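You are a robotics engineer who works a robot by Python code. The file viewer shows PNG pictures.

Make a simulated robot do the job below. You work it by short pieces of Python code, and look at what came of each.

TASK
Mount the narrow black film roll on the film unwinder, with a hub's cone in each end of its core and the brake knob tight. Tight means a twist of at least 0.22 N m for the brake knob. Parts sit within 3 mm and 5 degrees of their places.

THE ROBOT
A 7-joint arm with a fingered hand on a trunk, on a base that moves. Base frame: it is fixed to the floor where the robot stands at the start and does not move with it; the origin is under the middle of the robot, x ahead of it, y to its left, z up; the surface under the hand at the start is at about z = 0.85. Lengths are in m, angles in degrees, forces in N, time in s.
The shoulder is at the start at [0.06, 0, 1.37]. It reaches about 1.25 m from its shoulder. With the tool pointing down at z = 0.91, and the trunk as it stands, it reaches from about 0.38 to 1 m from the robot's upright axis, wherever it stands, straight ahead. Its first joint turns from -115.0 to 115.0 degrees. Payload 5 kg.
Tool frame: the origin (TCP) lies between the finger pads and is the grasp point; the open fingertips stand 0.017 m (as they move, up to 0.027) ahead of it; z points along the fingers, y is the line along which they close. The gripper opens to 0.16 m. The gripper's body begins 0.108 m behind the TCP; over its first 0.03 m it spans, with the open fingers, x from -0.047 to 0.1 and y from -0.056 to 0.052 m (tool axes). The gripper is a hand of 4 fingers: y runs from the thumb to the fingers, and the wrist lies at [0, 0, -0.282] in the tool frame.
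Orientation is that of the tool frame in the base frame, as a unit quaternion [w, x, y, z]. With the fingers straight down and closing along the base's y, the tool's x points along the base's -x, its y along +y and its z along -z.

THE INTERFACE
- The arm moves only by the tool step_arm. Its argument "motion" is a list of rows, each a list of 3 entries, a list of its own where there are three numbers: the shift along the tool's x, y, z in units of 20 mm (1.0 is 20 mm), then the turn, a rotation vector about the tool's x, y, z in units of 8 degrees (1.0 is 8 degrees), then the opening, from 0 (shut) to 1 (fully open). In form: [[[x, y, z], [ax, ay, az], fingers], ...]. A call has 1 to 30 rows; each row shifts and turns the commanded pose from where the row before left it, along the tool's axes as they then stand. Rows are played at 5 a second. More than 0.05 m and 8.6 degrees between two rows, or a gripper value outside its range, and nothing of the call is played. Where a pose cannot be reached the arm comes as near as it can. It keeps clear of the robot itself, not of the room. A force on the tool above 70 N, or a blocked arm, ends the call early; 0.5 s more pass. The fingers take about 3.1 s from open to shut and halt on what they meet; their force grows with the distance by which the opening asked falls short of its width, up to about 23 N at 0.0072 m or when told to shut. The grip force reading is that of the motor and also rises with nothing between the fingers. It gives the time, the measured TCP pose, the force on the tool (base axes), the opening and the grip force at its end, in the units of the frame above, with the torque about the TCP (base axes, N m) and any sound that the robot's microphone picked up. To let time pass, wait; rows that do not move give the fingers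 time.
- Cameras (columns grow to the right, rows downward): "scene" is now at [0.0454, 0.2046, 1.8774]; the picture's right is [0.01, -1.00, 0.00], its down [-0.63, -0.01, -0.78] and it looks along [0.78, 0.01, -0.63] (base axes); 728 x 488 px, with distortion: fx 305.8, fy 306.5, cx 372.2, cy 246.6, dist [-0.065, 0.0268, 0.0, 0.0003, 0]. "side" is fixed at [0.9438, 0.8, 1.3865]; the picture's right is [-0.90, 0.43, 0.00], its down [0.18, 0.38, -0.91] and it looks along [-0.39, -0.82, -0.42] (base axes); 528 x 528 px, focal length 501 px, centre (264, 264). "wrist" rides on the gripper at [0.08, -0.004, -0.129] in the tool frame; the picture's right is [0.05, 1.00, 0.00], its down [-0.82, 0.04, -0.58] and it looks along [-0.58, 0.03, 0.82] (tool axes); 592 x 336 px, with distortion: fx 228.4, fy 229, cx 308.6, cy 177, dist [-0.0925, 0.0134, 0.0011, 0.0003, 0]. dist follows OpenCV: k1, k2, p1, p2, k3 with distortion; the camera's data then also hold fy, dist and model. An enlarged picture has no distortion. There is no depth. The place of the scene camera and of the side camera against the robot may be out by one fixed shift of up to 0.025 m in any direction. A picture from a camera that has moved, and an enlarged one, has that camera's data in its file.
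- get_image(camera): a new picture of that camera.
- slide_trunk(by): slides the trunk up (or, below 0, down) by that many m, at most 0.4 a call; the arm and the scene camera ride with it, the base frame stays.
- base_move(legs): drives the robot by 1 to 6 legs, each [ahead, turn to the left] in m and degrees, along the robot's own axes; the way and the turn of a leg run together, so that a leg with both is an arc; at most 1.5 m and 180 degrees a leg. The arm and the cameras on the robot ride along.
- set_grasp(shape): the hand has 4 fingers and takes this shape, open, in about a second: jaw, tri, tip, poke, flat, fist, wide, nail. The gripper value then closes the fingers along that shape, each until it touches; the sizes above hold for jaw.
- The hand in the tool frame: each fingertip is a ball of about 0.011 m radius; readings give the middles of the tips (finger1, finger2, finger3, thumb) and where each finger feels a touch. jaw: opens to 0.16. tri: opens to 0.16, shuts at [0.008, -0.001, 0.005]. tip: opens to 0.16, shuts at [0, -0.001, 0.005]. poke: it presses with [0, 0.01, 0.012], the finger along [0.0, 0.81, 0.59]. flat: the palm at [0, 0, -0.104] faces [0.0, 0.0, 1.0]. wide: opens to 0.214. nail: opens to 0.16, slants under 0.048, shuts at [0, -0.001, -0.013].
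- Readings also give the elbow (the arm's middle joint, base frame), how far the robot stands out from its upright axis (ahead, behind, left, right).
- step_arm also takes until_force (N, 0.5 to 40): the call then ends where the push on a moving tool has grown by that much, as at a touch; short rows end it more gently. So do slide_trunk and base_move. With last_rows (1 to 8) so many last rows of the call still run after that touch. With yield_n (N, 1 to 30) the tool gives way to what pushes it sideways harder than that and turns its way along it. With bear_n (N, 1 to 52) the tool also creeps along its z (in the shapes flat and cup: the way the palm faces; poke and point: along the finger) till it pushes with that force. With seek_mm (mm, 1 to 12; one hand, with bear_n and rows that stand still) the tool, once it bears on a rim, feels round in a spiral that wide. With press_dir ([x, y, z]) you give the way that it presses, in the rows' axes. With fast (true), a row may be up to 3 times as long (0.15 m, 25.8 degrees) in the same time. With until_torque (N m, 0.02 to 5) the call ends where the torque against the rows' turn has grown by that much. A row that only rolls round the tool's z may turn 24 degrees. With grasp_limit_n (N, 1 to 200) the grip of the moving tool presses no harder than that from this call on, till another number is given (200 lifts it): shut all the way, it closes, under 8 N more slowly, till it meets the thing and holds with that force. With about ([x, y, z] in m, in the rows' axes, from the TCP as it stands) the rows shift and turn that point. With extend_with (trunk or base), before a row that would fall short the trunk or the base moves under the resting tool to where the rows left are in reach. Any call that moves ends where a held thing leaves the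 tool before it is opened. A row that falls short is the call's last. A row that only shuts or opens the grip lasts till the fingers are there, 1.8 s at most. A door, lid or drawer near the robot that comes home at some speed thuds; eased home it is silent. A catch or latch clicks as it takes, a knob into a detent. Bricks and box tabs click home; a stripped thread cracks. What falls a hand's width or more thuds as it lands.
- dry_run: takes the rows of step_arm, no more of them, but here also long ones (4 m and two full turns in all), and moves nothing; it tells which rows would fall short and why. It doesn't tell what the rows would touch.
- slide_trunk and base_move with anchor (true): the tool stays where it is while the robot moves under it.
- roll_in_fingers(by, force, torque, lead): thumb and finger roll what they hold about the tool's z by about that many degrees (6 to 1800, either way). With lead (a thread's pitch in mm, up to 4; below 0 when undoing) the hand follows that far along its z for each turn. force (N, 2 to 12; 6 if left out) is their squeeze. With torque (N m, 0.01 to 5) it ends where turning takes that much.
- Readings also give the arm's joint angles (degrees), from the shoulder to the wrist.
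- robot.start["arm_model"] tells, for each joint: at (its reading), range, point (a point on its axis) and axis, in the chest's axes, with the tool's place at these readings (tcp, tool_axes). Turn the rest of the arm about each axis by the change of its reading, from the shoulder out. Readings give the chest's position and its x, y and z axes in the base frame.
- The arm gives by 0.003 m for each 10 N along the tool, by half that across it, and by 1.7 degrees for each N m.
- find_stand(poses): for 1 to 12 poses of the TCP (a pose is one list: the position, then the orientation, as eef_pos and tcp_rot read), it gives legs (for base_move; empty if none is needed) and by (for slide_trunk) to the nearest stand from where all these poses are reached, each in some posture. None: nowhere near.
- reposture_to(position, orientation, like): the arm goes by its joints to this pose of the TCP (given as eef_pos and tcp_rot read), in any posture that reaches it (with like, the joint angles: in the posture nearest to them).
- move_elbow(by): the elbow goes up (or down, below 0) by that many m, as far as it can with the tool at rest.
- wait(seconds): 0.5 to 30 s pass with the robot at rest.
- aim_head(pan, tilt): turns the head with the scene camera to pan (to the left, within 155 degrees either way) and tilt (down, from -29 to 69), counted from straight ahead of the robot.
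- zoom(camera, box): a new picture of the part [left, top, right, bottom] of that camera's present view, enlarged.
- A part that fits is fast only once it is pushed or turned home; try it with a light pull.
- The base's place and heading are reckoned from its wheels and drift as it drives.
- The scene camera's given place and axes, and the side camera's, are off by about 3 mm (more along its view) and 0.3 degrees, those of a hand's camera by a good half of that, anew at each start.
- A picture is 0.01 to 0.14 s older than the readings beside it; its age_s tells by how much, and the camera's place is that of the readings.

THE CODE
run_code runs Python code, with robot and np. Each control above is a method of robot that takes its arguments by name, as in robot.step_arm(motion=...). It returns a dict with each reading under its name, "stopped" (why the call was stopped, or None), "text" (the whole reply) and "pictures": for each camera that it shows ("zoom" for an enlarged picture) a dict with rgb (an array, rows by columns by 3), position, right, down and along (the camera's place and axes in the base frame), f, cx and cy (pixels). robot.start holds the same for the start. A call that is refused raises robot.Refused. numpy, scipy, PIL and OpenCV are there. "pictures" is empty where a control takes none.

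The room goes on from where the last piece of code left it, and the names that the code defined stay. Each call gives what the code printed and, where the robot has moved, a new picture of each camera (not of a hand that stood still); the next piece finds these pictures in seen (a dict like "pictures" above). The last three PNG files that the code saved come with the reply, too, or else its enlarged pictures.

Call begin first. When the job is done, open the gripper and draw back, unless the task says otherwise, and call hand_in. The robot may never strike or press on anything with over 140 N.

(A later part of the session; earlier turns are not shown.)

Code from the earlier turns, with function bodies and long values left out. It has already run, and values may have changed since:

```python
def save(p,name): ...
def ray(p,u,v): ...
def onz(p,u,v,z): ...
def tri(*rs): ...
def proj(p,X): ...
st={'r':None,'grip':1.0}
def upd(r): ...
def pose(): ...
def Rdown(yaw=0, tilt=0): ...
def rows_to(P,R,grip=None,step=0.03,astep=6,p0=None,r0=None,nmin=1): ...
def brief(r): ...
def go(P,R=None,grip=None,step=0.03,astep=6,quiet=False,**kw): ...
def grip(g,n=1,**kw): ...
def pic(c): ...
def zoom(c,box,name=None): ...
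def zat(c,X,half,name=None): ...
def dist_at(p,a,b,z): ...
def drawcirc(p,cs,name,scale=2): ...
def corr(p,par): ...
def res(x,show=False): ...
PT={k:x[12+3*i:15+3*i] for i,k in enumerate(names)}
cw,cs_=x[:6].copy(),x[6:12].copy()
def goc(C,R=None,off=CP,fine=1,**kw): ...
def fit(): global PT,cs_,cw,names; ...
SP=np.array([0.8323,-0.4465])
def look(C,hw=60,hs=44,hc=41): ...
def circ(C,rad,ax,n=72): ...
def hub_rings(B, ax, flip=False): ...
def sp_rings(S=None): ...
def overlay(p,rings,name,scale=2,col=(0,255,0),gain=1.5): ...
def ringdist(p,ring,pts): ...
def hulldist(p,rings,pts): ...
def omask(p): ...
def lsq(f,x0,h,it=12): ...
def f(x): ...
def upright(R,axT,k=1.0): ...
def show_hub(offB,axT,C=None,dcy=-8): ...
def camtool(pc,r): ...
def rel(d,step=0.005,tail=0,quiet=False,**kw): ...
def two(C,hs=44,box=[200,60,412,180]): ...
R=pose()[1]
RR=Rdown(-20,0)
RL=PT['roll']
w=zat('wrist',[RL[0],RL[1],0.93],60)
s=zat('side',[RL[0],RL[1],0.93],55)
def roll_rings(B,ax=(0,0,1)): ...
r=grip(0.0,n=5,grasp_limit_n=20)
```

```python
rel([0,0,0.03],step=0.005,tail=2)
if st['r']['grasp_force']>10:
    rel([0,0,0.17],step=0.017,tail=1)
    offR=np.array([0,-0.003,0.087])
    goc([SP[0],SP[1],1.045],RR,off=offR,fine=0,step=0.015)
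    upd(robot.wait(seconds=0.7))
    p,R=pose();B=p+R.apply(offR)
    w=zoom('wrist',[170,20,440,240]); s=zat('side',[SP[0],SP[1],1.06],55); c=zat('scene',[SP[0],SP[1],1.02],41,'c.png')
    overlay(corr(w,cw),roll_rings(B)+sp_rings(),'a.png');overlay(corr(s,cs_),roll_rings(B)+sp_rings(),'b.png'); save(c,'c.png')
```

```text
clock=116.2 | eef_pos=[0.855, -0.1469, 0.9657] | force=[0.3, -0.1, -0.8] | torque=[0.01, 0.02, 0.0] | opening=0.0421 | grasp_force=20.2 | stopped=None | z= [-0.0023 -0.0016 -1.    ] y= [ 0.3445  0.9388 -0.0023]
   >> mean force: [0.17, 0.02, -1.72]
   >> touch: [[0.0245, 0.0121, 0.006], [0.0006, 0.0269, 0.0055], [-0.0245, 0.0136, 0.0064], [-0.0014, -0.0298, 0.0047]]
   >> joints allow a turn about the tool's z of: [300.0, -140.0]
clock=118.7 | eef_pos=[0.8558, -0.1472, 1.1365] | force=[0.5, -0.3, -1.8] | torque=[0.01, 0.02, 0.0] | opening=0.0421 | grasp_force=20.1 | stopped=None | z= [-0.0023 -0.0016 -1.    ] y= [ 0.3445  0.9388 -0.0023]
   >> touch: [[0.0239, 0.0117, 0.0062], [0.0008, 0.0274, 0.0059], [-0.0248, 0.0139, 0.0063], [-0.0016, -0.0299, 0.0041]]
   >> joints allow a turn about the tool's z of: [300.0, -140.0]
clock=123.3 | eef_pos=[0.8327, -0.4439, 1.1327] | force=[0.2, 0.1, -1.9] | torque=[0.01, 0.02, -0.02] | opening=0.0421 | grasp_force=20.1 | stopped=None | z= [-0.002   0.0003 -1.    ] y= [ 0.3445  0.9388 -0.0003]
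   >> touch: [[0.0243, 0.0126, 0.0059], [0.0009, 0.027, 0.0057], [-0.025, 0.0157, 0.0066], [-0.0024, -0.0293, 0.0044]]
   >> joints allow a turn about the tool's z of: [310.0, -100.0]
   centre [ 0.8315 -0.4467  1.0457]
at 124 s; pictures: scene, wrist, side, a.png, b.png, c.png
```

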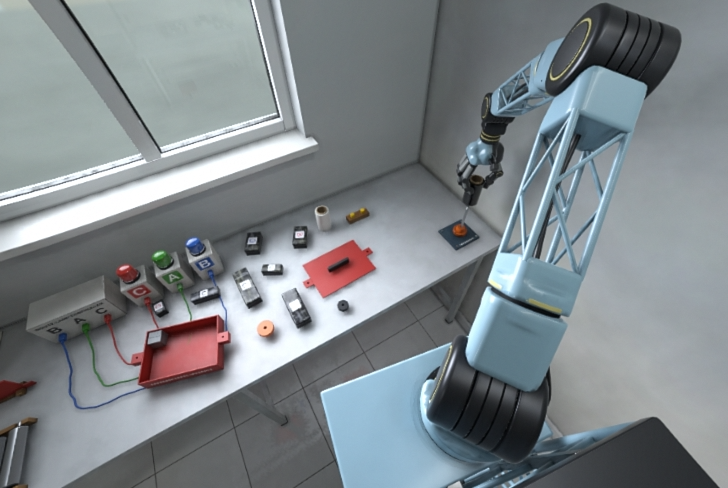

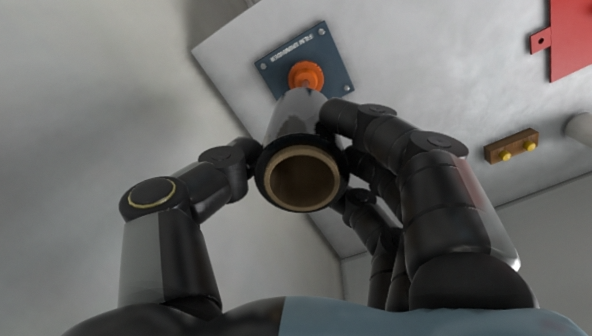

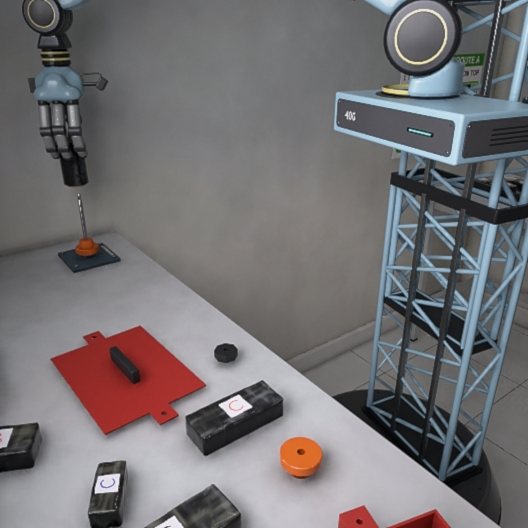

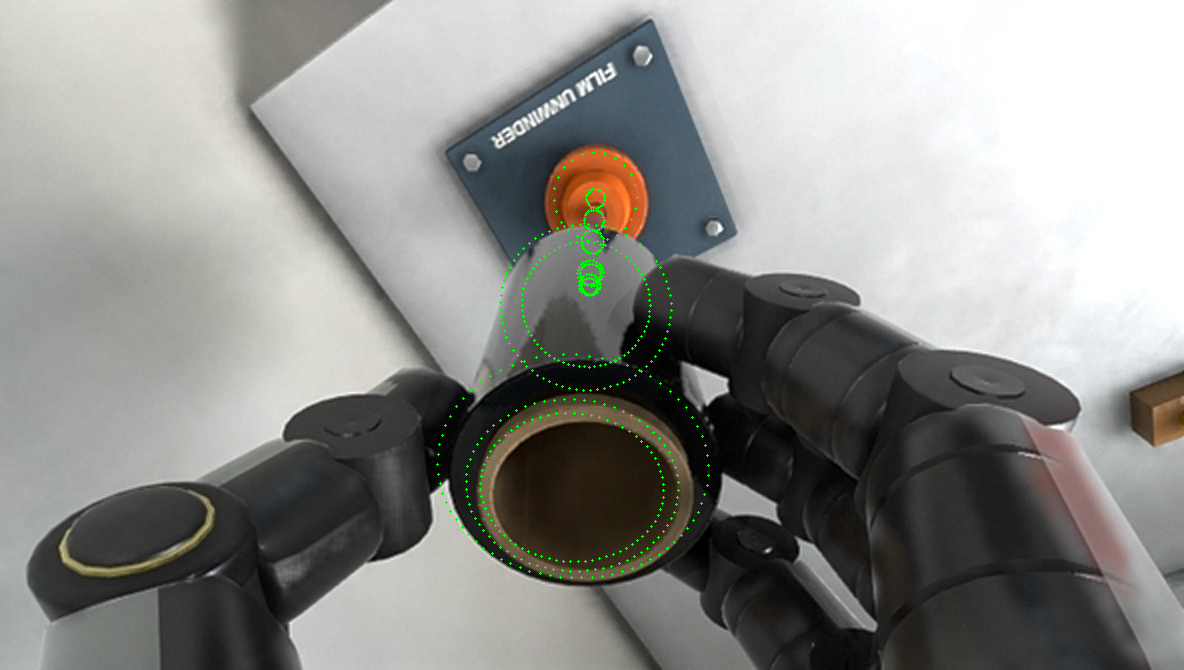

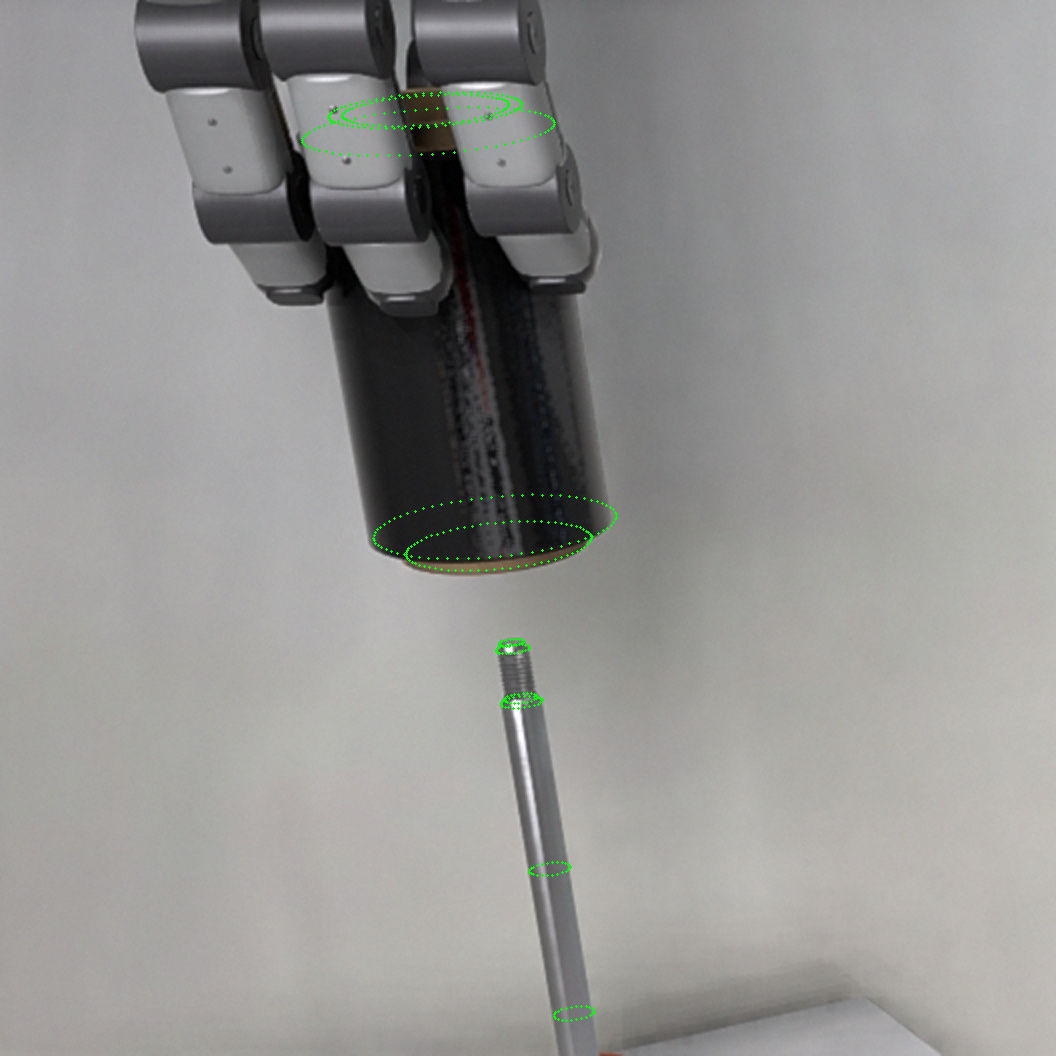

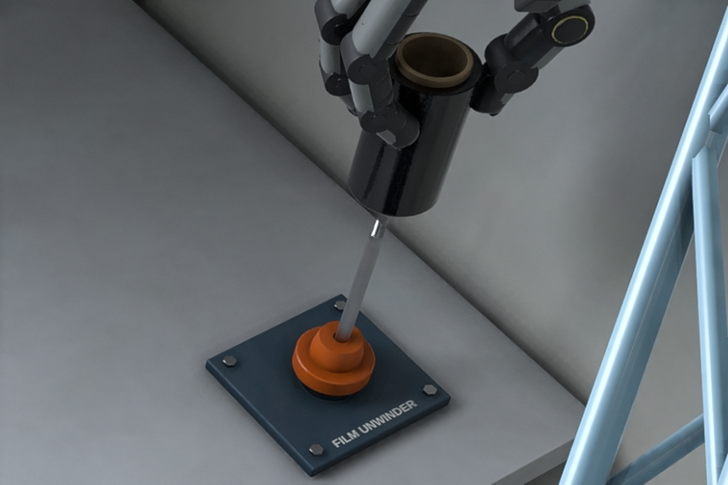

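```python
rel([-0.0005,-0.0016,-0.135],step=0.005,until_force=4,tail=2)
p,R=pose();B=p+R.apply([0,-0.001,0.087])
w=zoom('wrist',[200,60,412,220]); s=zat('side',[SP[0],SP[1],0.93],48); c=zat('scene',[SP[0],SP[1],0.93],41)
overlay(corr(w,cw),sp_rings(),'a.png');overlay(corr(s,cs_),roll_rings([SP[0],SP[1],B[2]]),'b.png'); overlay(c,[],'c.png')
```

```text
clock=130.2 | eef_pos=[0.8316, -0.4436, 0.9981] | force=[0.3, 0.6, -0.6] | torque=[0.02, 0.03, 0.02] | opening=0.0416 | grasp_force=20.3 | stopped=None | z= [-0.0023 -0.0016 -1.    ] y= [ 0.3445  0.9388 -0.0023]
   >> mean force: [-0.09, -0.15, -1.95]
   >> touch: [[0.0246, 0.012, 0.0063], [0.0012, 0.0276, 0.0061], [-0.0244, 0.0136, 0.0058], [-0.0014, -0.0314, 0.0041]]
   >> joints allow a turn about the tool's z of: [320.0, -100.0]
at 130 s; pictures: scene, wrist, side, a.png, b.png, c.png
```

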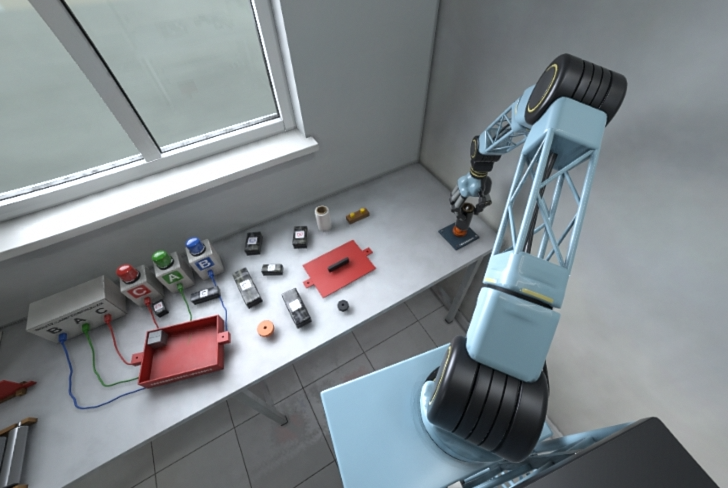

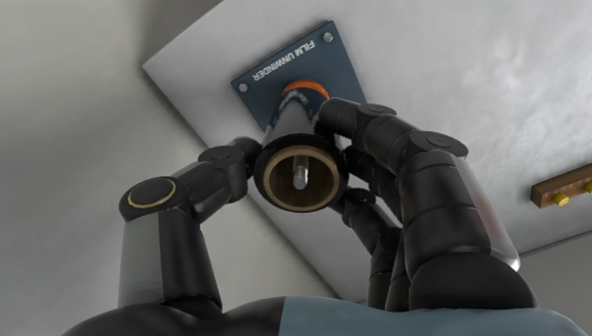

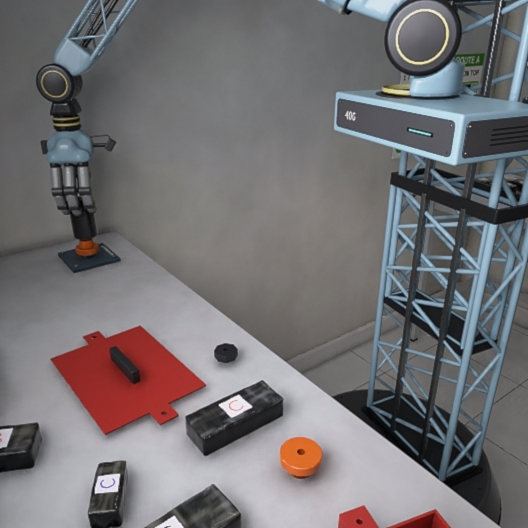

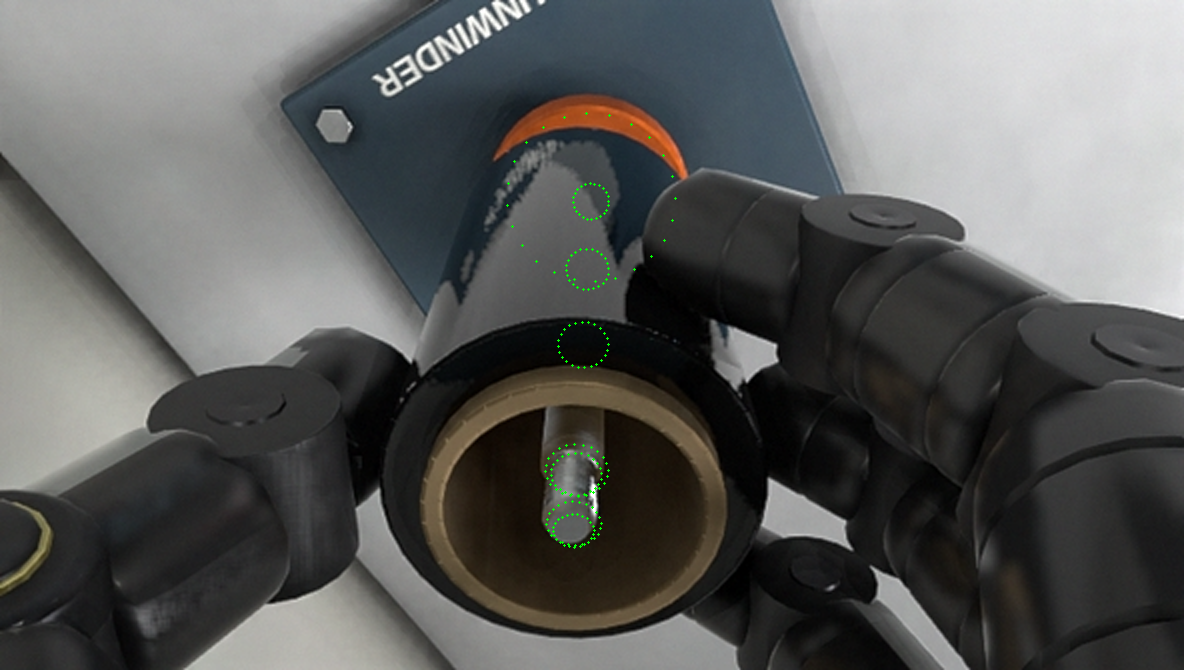

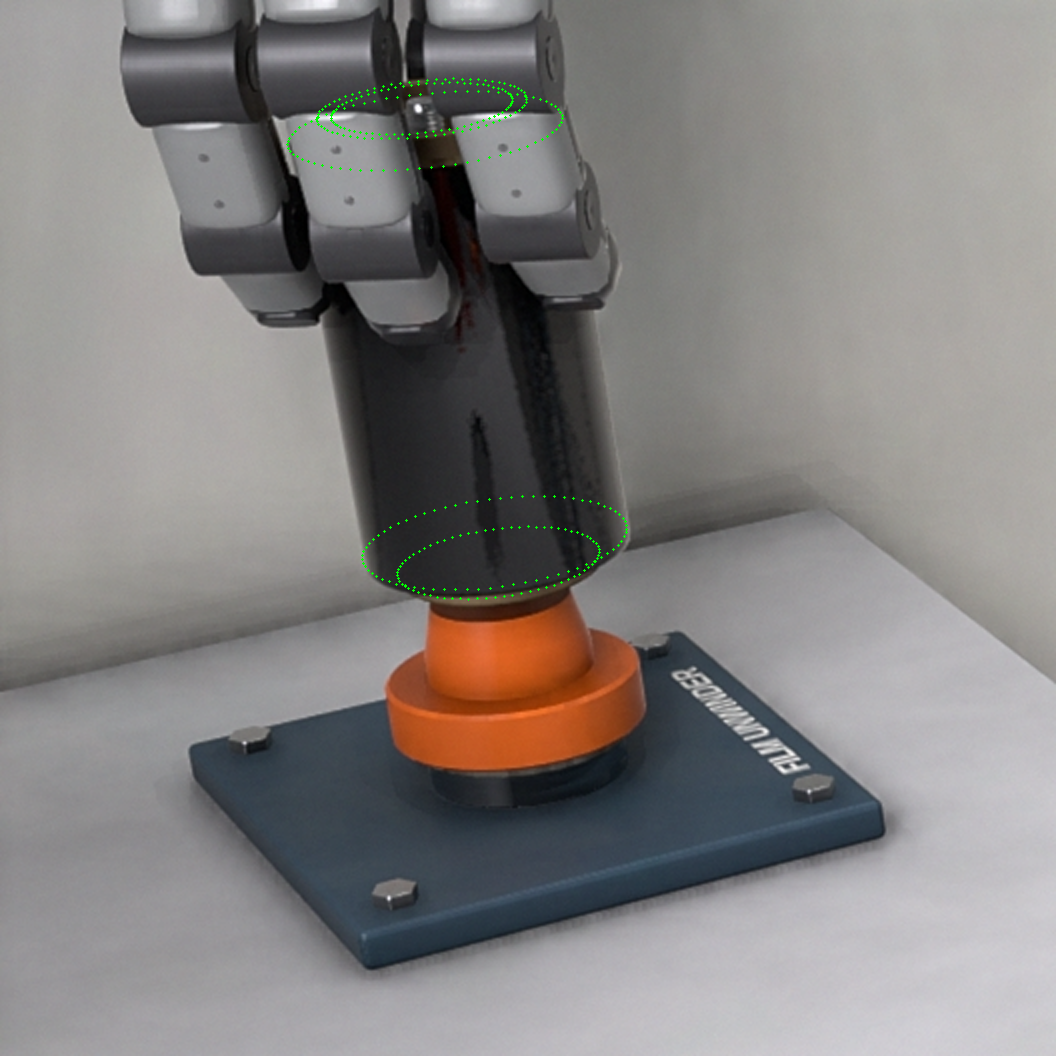

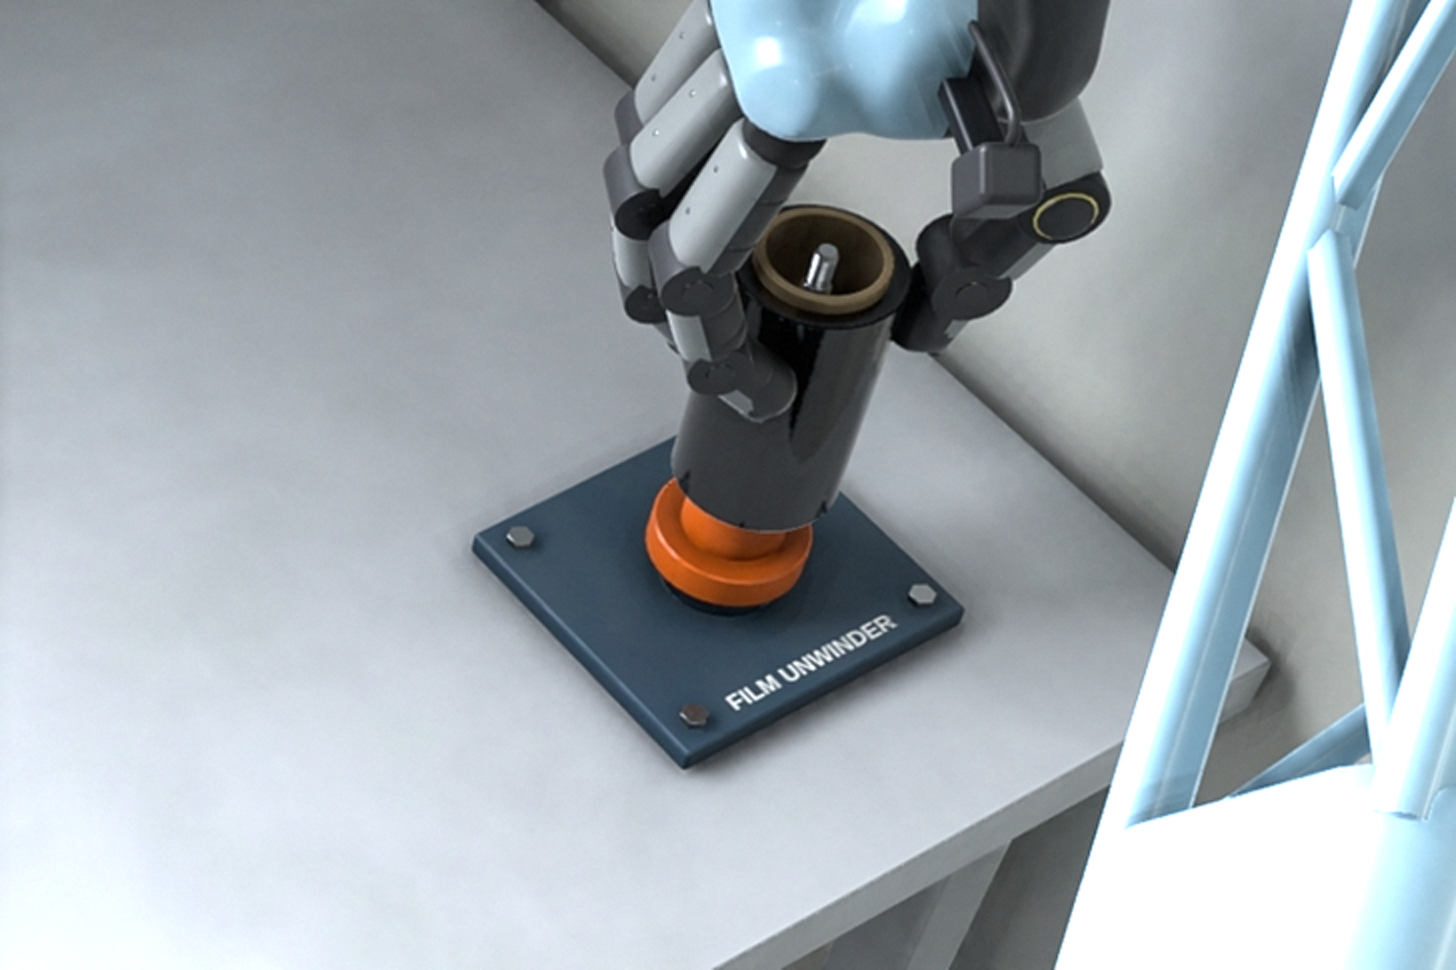

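```python
r=rel([0.0008,0,-0.033],step=0.0015,until_force=6)
s=zat('side',[SP[0],SP[1],0.93],48)
overlay(corr(s,cs_),roll_rings([SP[0],SP[1],0.884]),'b.png')
```

```text
clock=135.1 | eef_pos=[0.8328, -0.4433, 0.9723] | force=[-0.1, 1.2, 0.4] | torque=[-0.03, -0.01, -0.02] | opening=0.0424 | grasp_force=19.6 | stopped=stopped in row 22: the force on the tool changed by as much as was asked; the commanded pose now lies on the row's line, as far along as the tool got | z= [-0.0023 -0.0016 -1.    ] y= [ 0.3445  0.9388 -0.0023]
   >> touch: [[0.0237, 0.0121, 0.0057], [0.0013, 0.0274, 0.0048], [-0.0251, 0.0138, 0.0062], [-0.0018, -0.0312, 0.0044]]
   >> joints allow a turn about the tool's z of: [320.0, -100.0]
   >> stopped in row 22: the force on the tool changed by as much as was asked; the commanded pose now lies on the row's line, as far along as the tool got
at 135 s; pictures: scene, wrist, side, b.png
```

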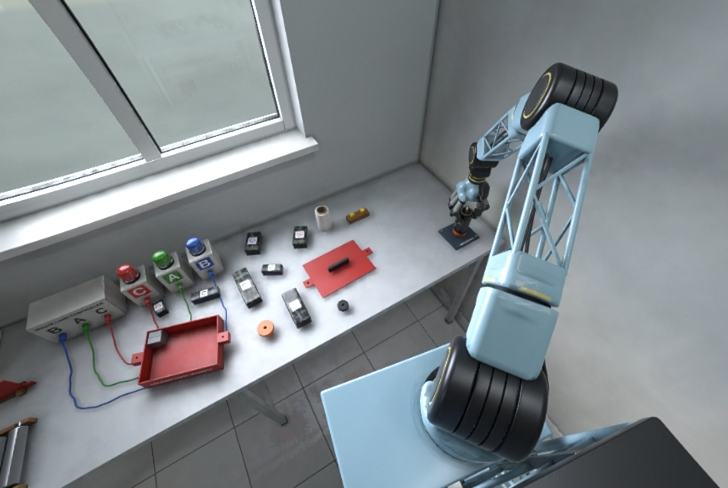

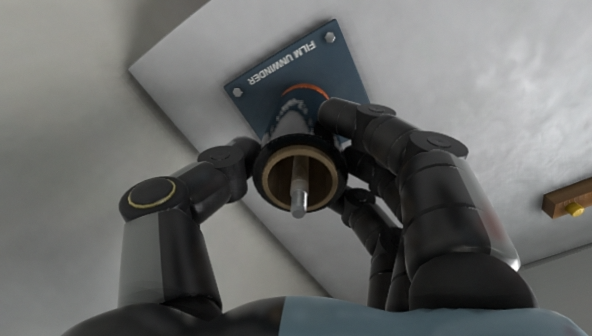

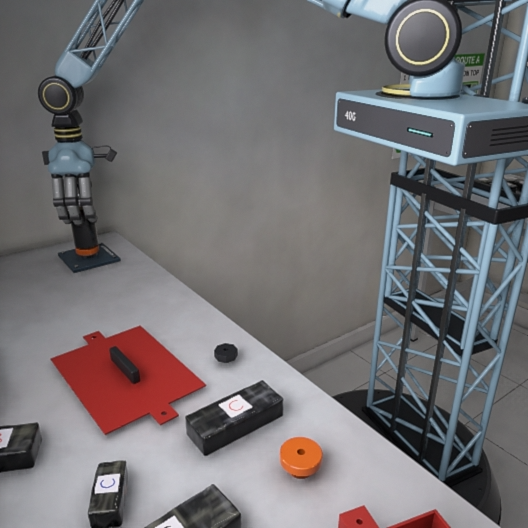

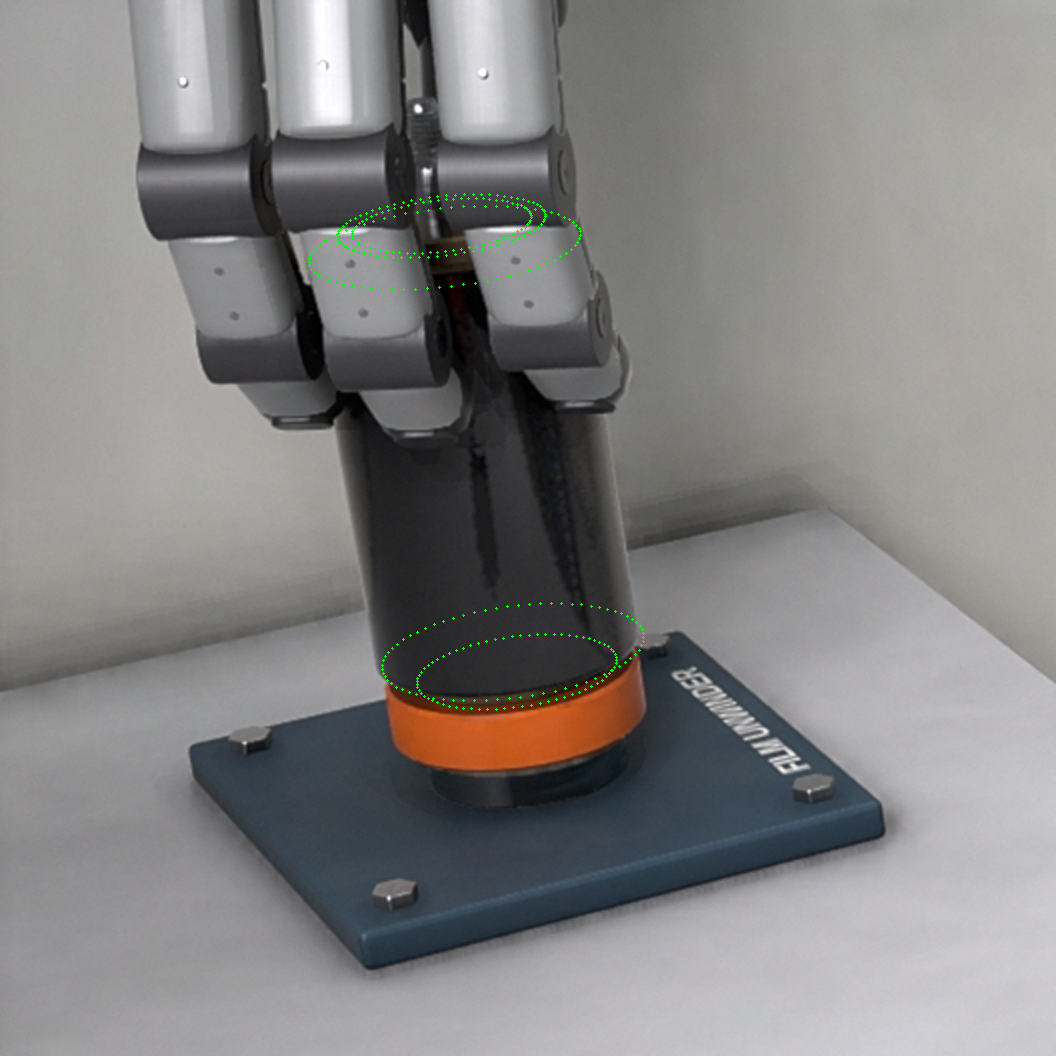

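```python
grip(0.62,n=4)
rel([0,0,0.12],step=0.01,until_force=5,tail=2)
s=zat('side',[SP[0],SP[1],0.94],48);w=zat('wrist',[SP[0],SP[1],0.99],50)
overlay(corr(s,cs_),roll_rings([SP[0],SP[1],0.884]),'b.png');overlay(corr(w,cw),roll_rings([SP[0],SP[1],0.884])[2:]+sp_rings()[:4],'a.png')
```

```text
clock=137.5 | eef_pos=[0.8327, -0.4432, 0.972] | force=[-0.7, 0.4, 0.3] | torque=[0.02, 0.03, -0.04] | opening=0.1 | grasp_force=0.1 | stopped=None | z= [-0.0009  0.0063 -1.    ] y= [0.3466 0.938  0.0056]
   >> mean force: [0.13, -0.16, 0.23]
   >> joints allow a turn about the tool's z of: [320.0, -100.0]
clock=142.9 | eef_pos=[0.8346, -0.4424, 1.0905] | force=[0.2, -1.0, 0.3] | torque=[-0.01, 0.05, -0.02] | opening=0.0999 | grasp_force=0.0 | stopped=None | z= [-0.0009  0.0063 -1.    ] y= [0.3466 0.938  0.0056]
   >> mean force: [-0.13, 0.14, 0.18]
   >> joints allow a turn about the tool's z of: [320.0, -100.0]
at 143 s; pictures: scene, wrist, side, b.png, a.png
```

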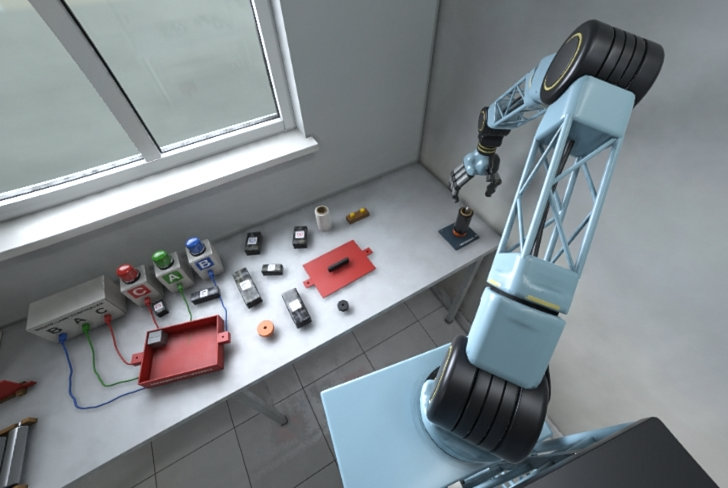

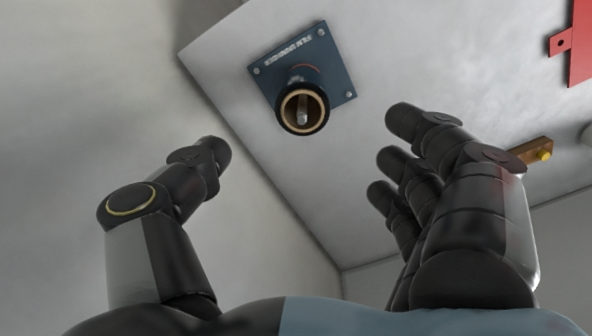

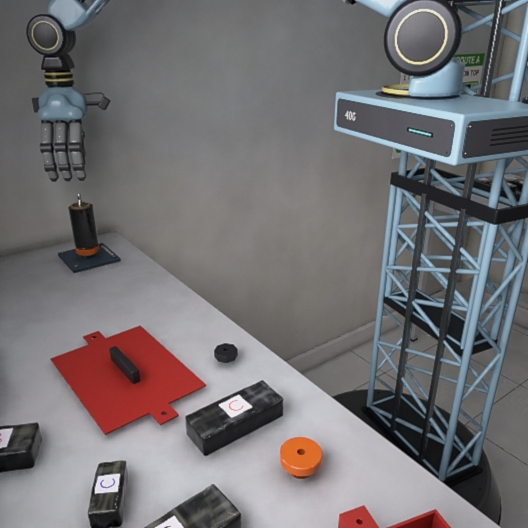

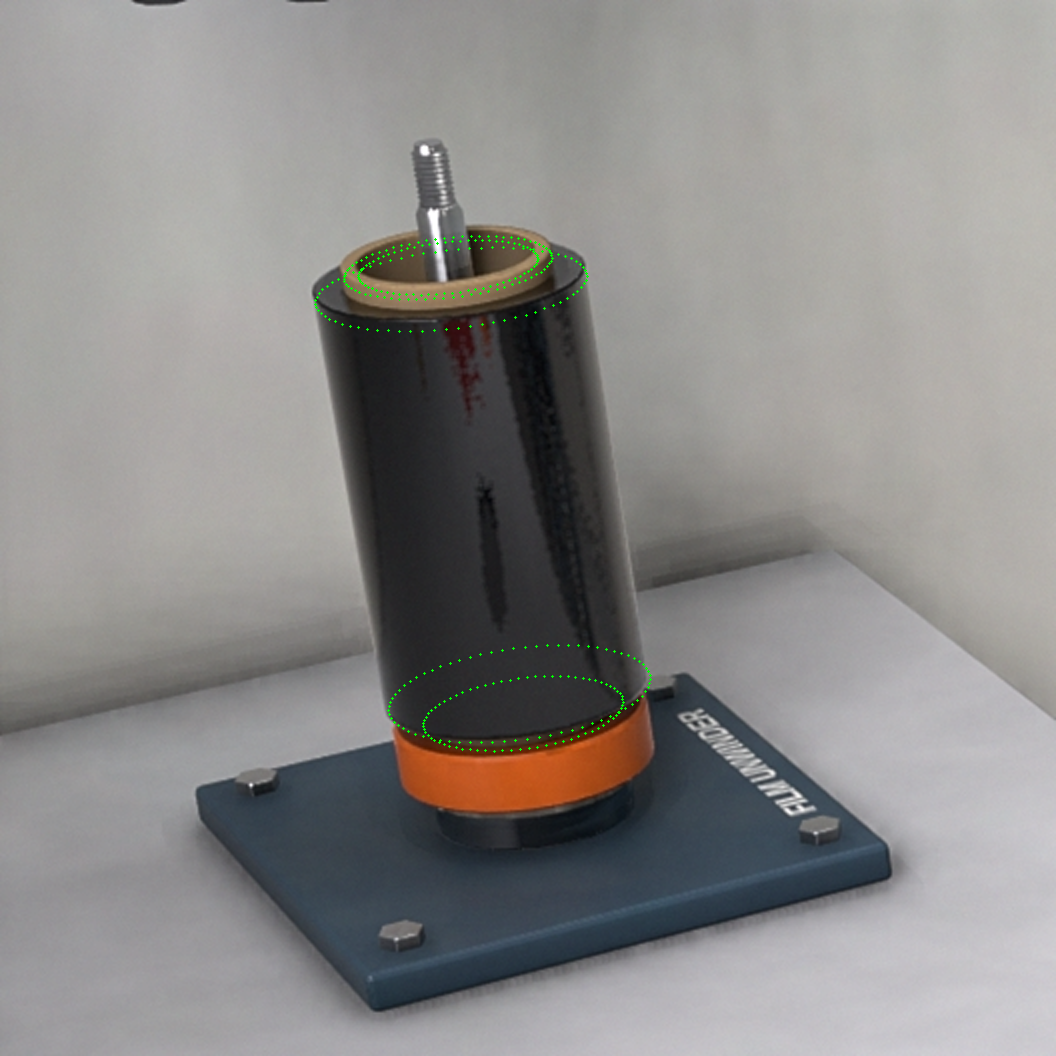

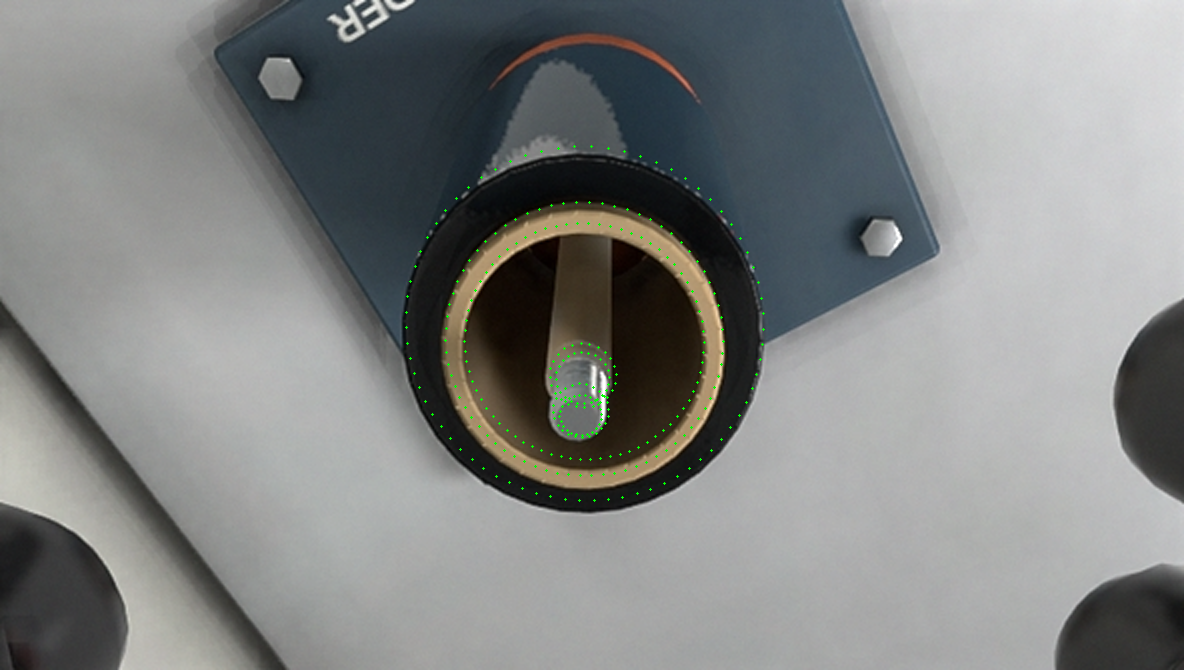

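```python
HB=PT['hubB']
RB=Rdown(0,0)
goc([0.75,-0.1,1.10],RB,off=np.zeros(3),fine=0,step=0.03,quiet=True)
goc([HB[0],HB[1],1.05],RB,off=np.zeros(3),fine=0,step=0.03,quiet=True,grip=0.55)
goc([HB[0],HB[1]+0.001,0.94],RB,off=np.zeros(3),fine=0,step=0.015)
upd(robot.wait(seconds=0.7))
w=zat('wrist',HB,55); s=zat('side',HB,55)
overlay(corr(w,cw),hub_rings(HB,[0,0,-1])[:3],'a.png');overlay(corr(s,cs_),hub_rings(HB,[0,0,-1]),'b.png',gain=1)
```

```text
clock=151.6 | eef_pos=[0.6807, 0.3869, 0.94] | force=[-0.6, 0.6, -0.8] | torque=[-0.02, 0.01, -0.01] | opening=0.0874 | grasp_force=0.0 | stopped=None | z= [-0.002  0.006 -1.   ] y= [-0.002  1.     0.006]
   >> joints allow a turn about the tool's z of: [280.0, -180.0]
   centre [0.6807 0.3869 0.94  ]
at 152 s; pictures: scene, wrist, side, a.png, b.png
```

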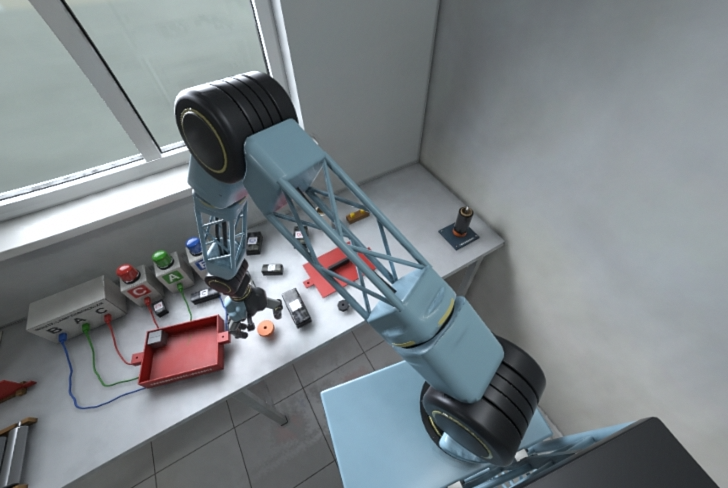

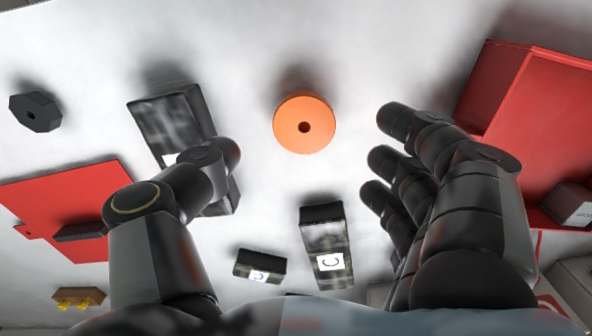

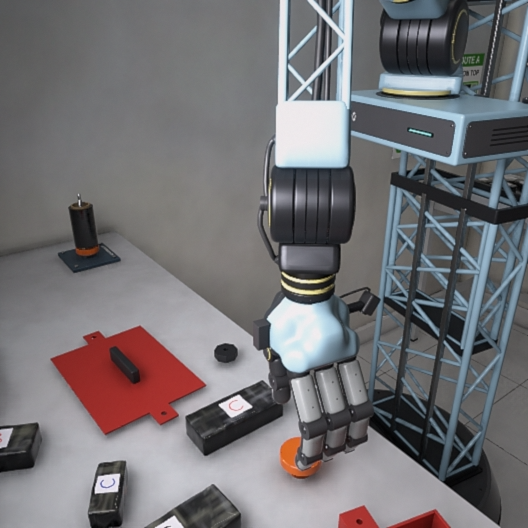

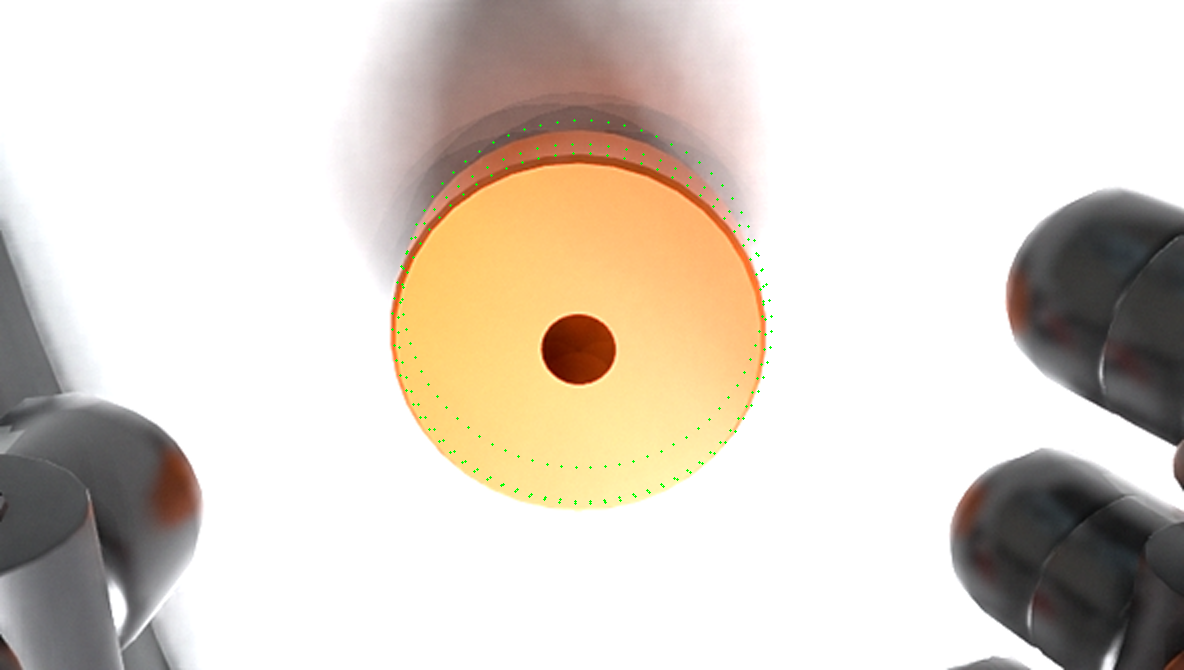

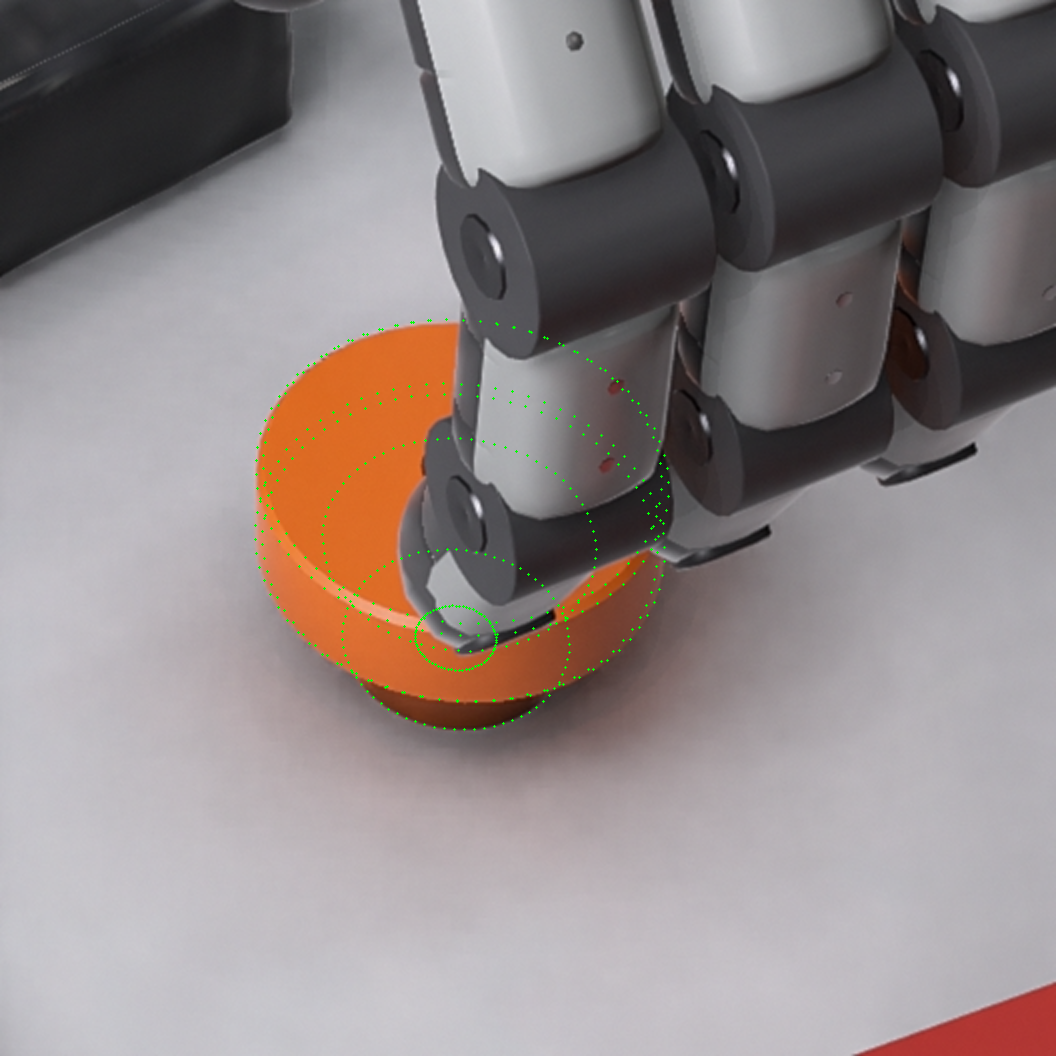

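```python
rel([0.0008,0.0,-0.059],step=0.005,until_force=4,tail=2)
grip(0.43,n=2)
w=zoom('wrist',[190,80,420,210]); s=zat('side',HB,55)
overlay(corr(w,cw),[],'a.png',gain=1);overlay(corr(s,cs_),[],'b.png',gain=1)
print(st['r']['fingertips'])
```

```text
clock=155.4 | eef_pos=[0.6837, 0.3876, 0.8803] | force=[0.2, 0.6, 0.3] | torque=[0.0, -0.02, 0.02] | opening=0.0874 | grasp_force=0.1 | stopped=None | z= [-0.002  0.006 -1.   ] y= [-0.002  1.     0.006]
   >> mean force: [0.35, -0.21, 0.15]
   >> joints allow a turn about the tool's z of: [280.0, -180.0]
clock=156.6 | eef_pos=[0.6837, 0.3877, 0.8804] | force=[0.1, -0.9, -0.5] | torque=[0.0, 0.02, -0.03] | opening=0.0694 | grasp_force=0.1 | stopped=None | z= [-0.     0.008 -1.   ] y= [-0.004  1.     0.008]
   >> mean force: [0.06, 0.01, 0.08]
   >> joints allow a turn about the tool's z of: [280.0, -180.0]
[[0.0307, 0.0447, 0.0055], [-0.0005, 0.047, 0.0058], [-0.03, 0.0448, 0.0056], [0.0006, -0.0472, 0.0038]]
at 157 s; pictures: scene, wrist, side, a.png, b.png
```

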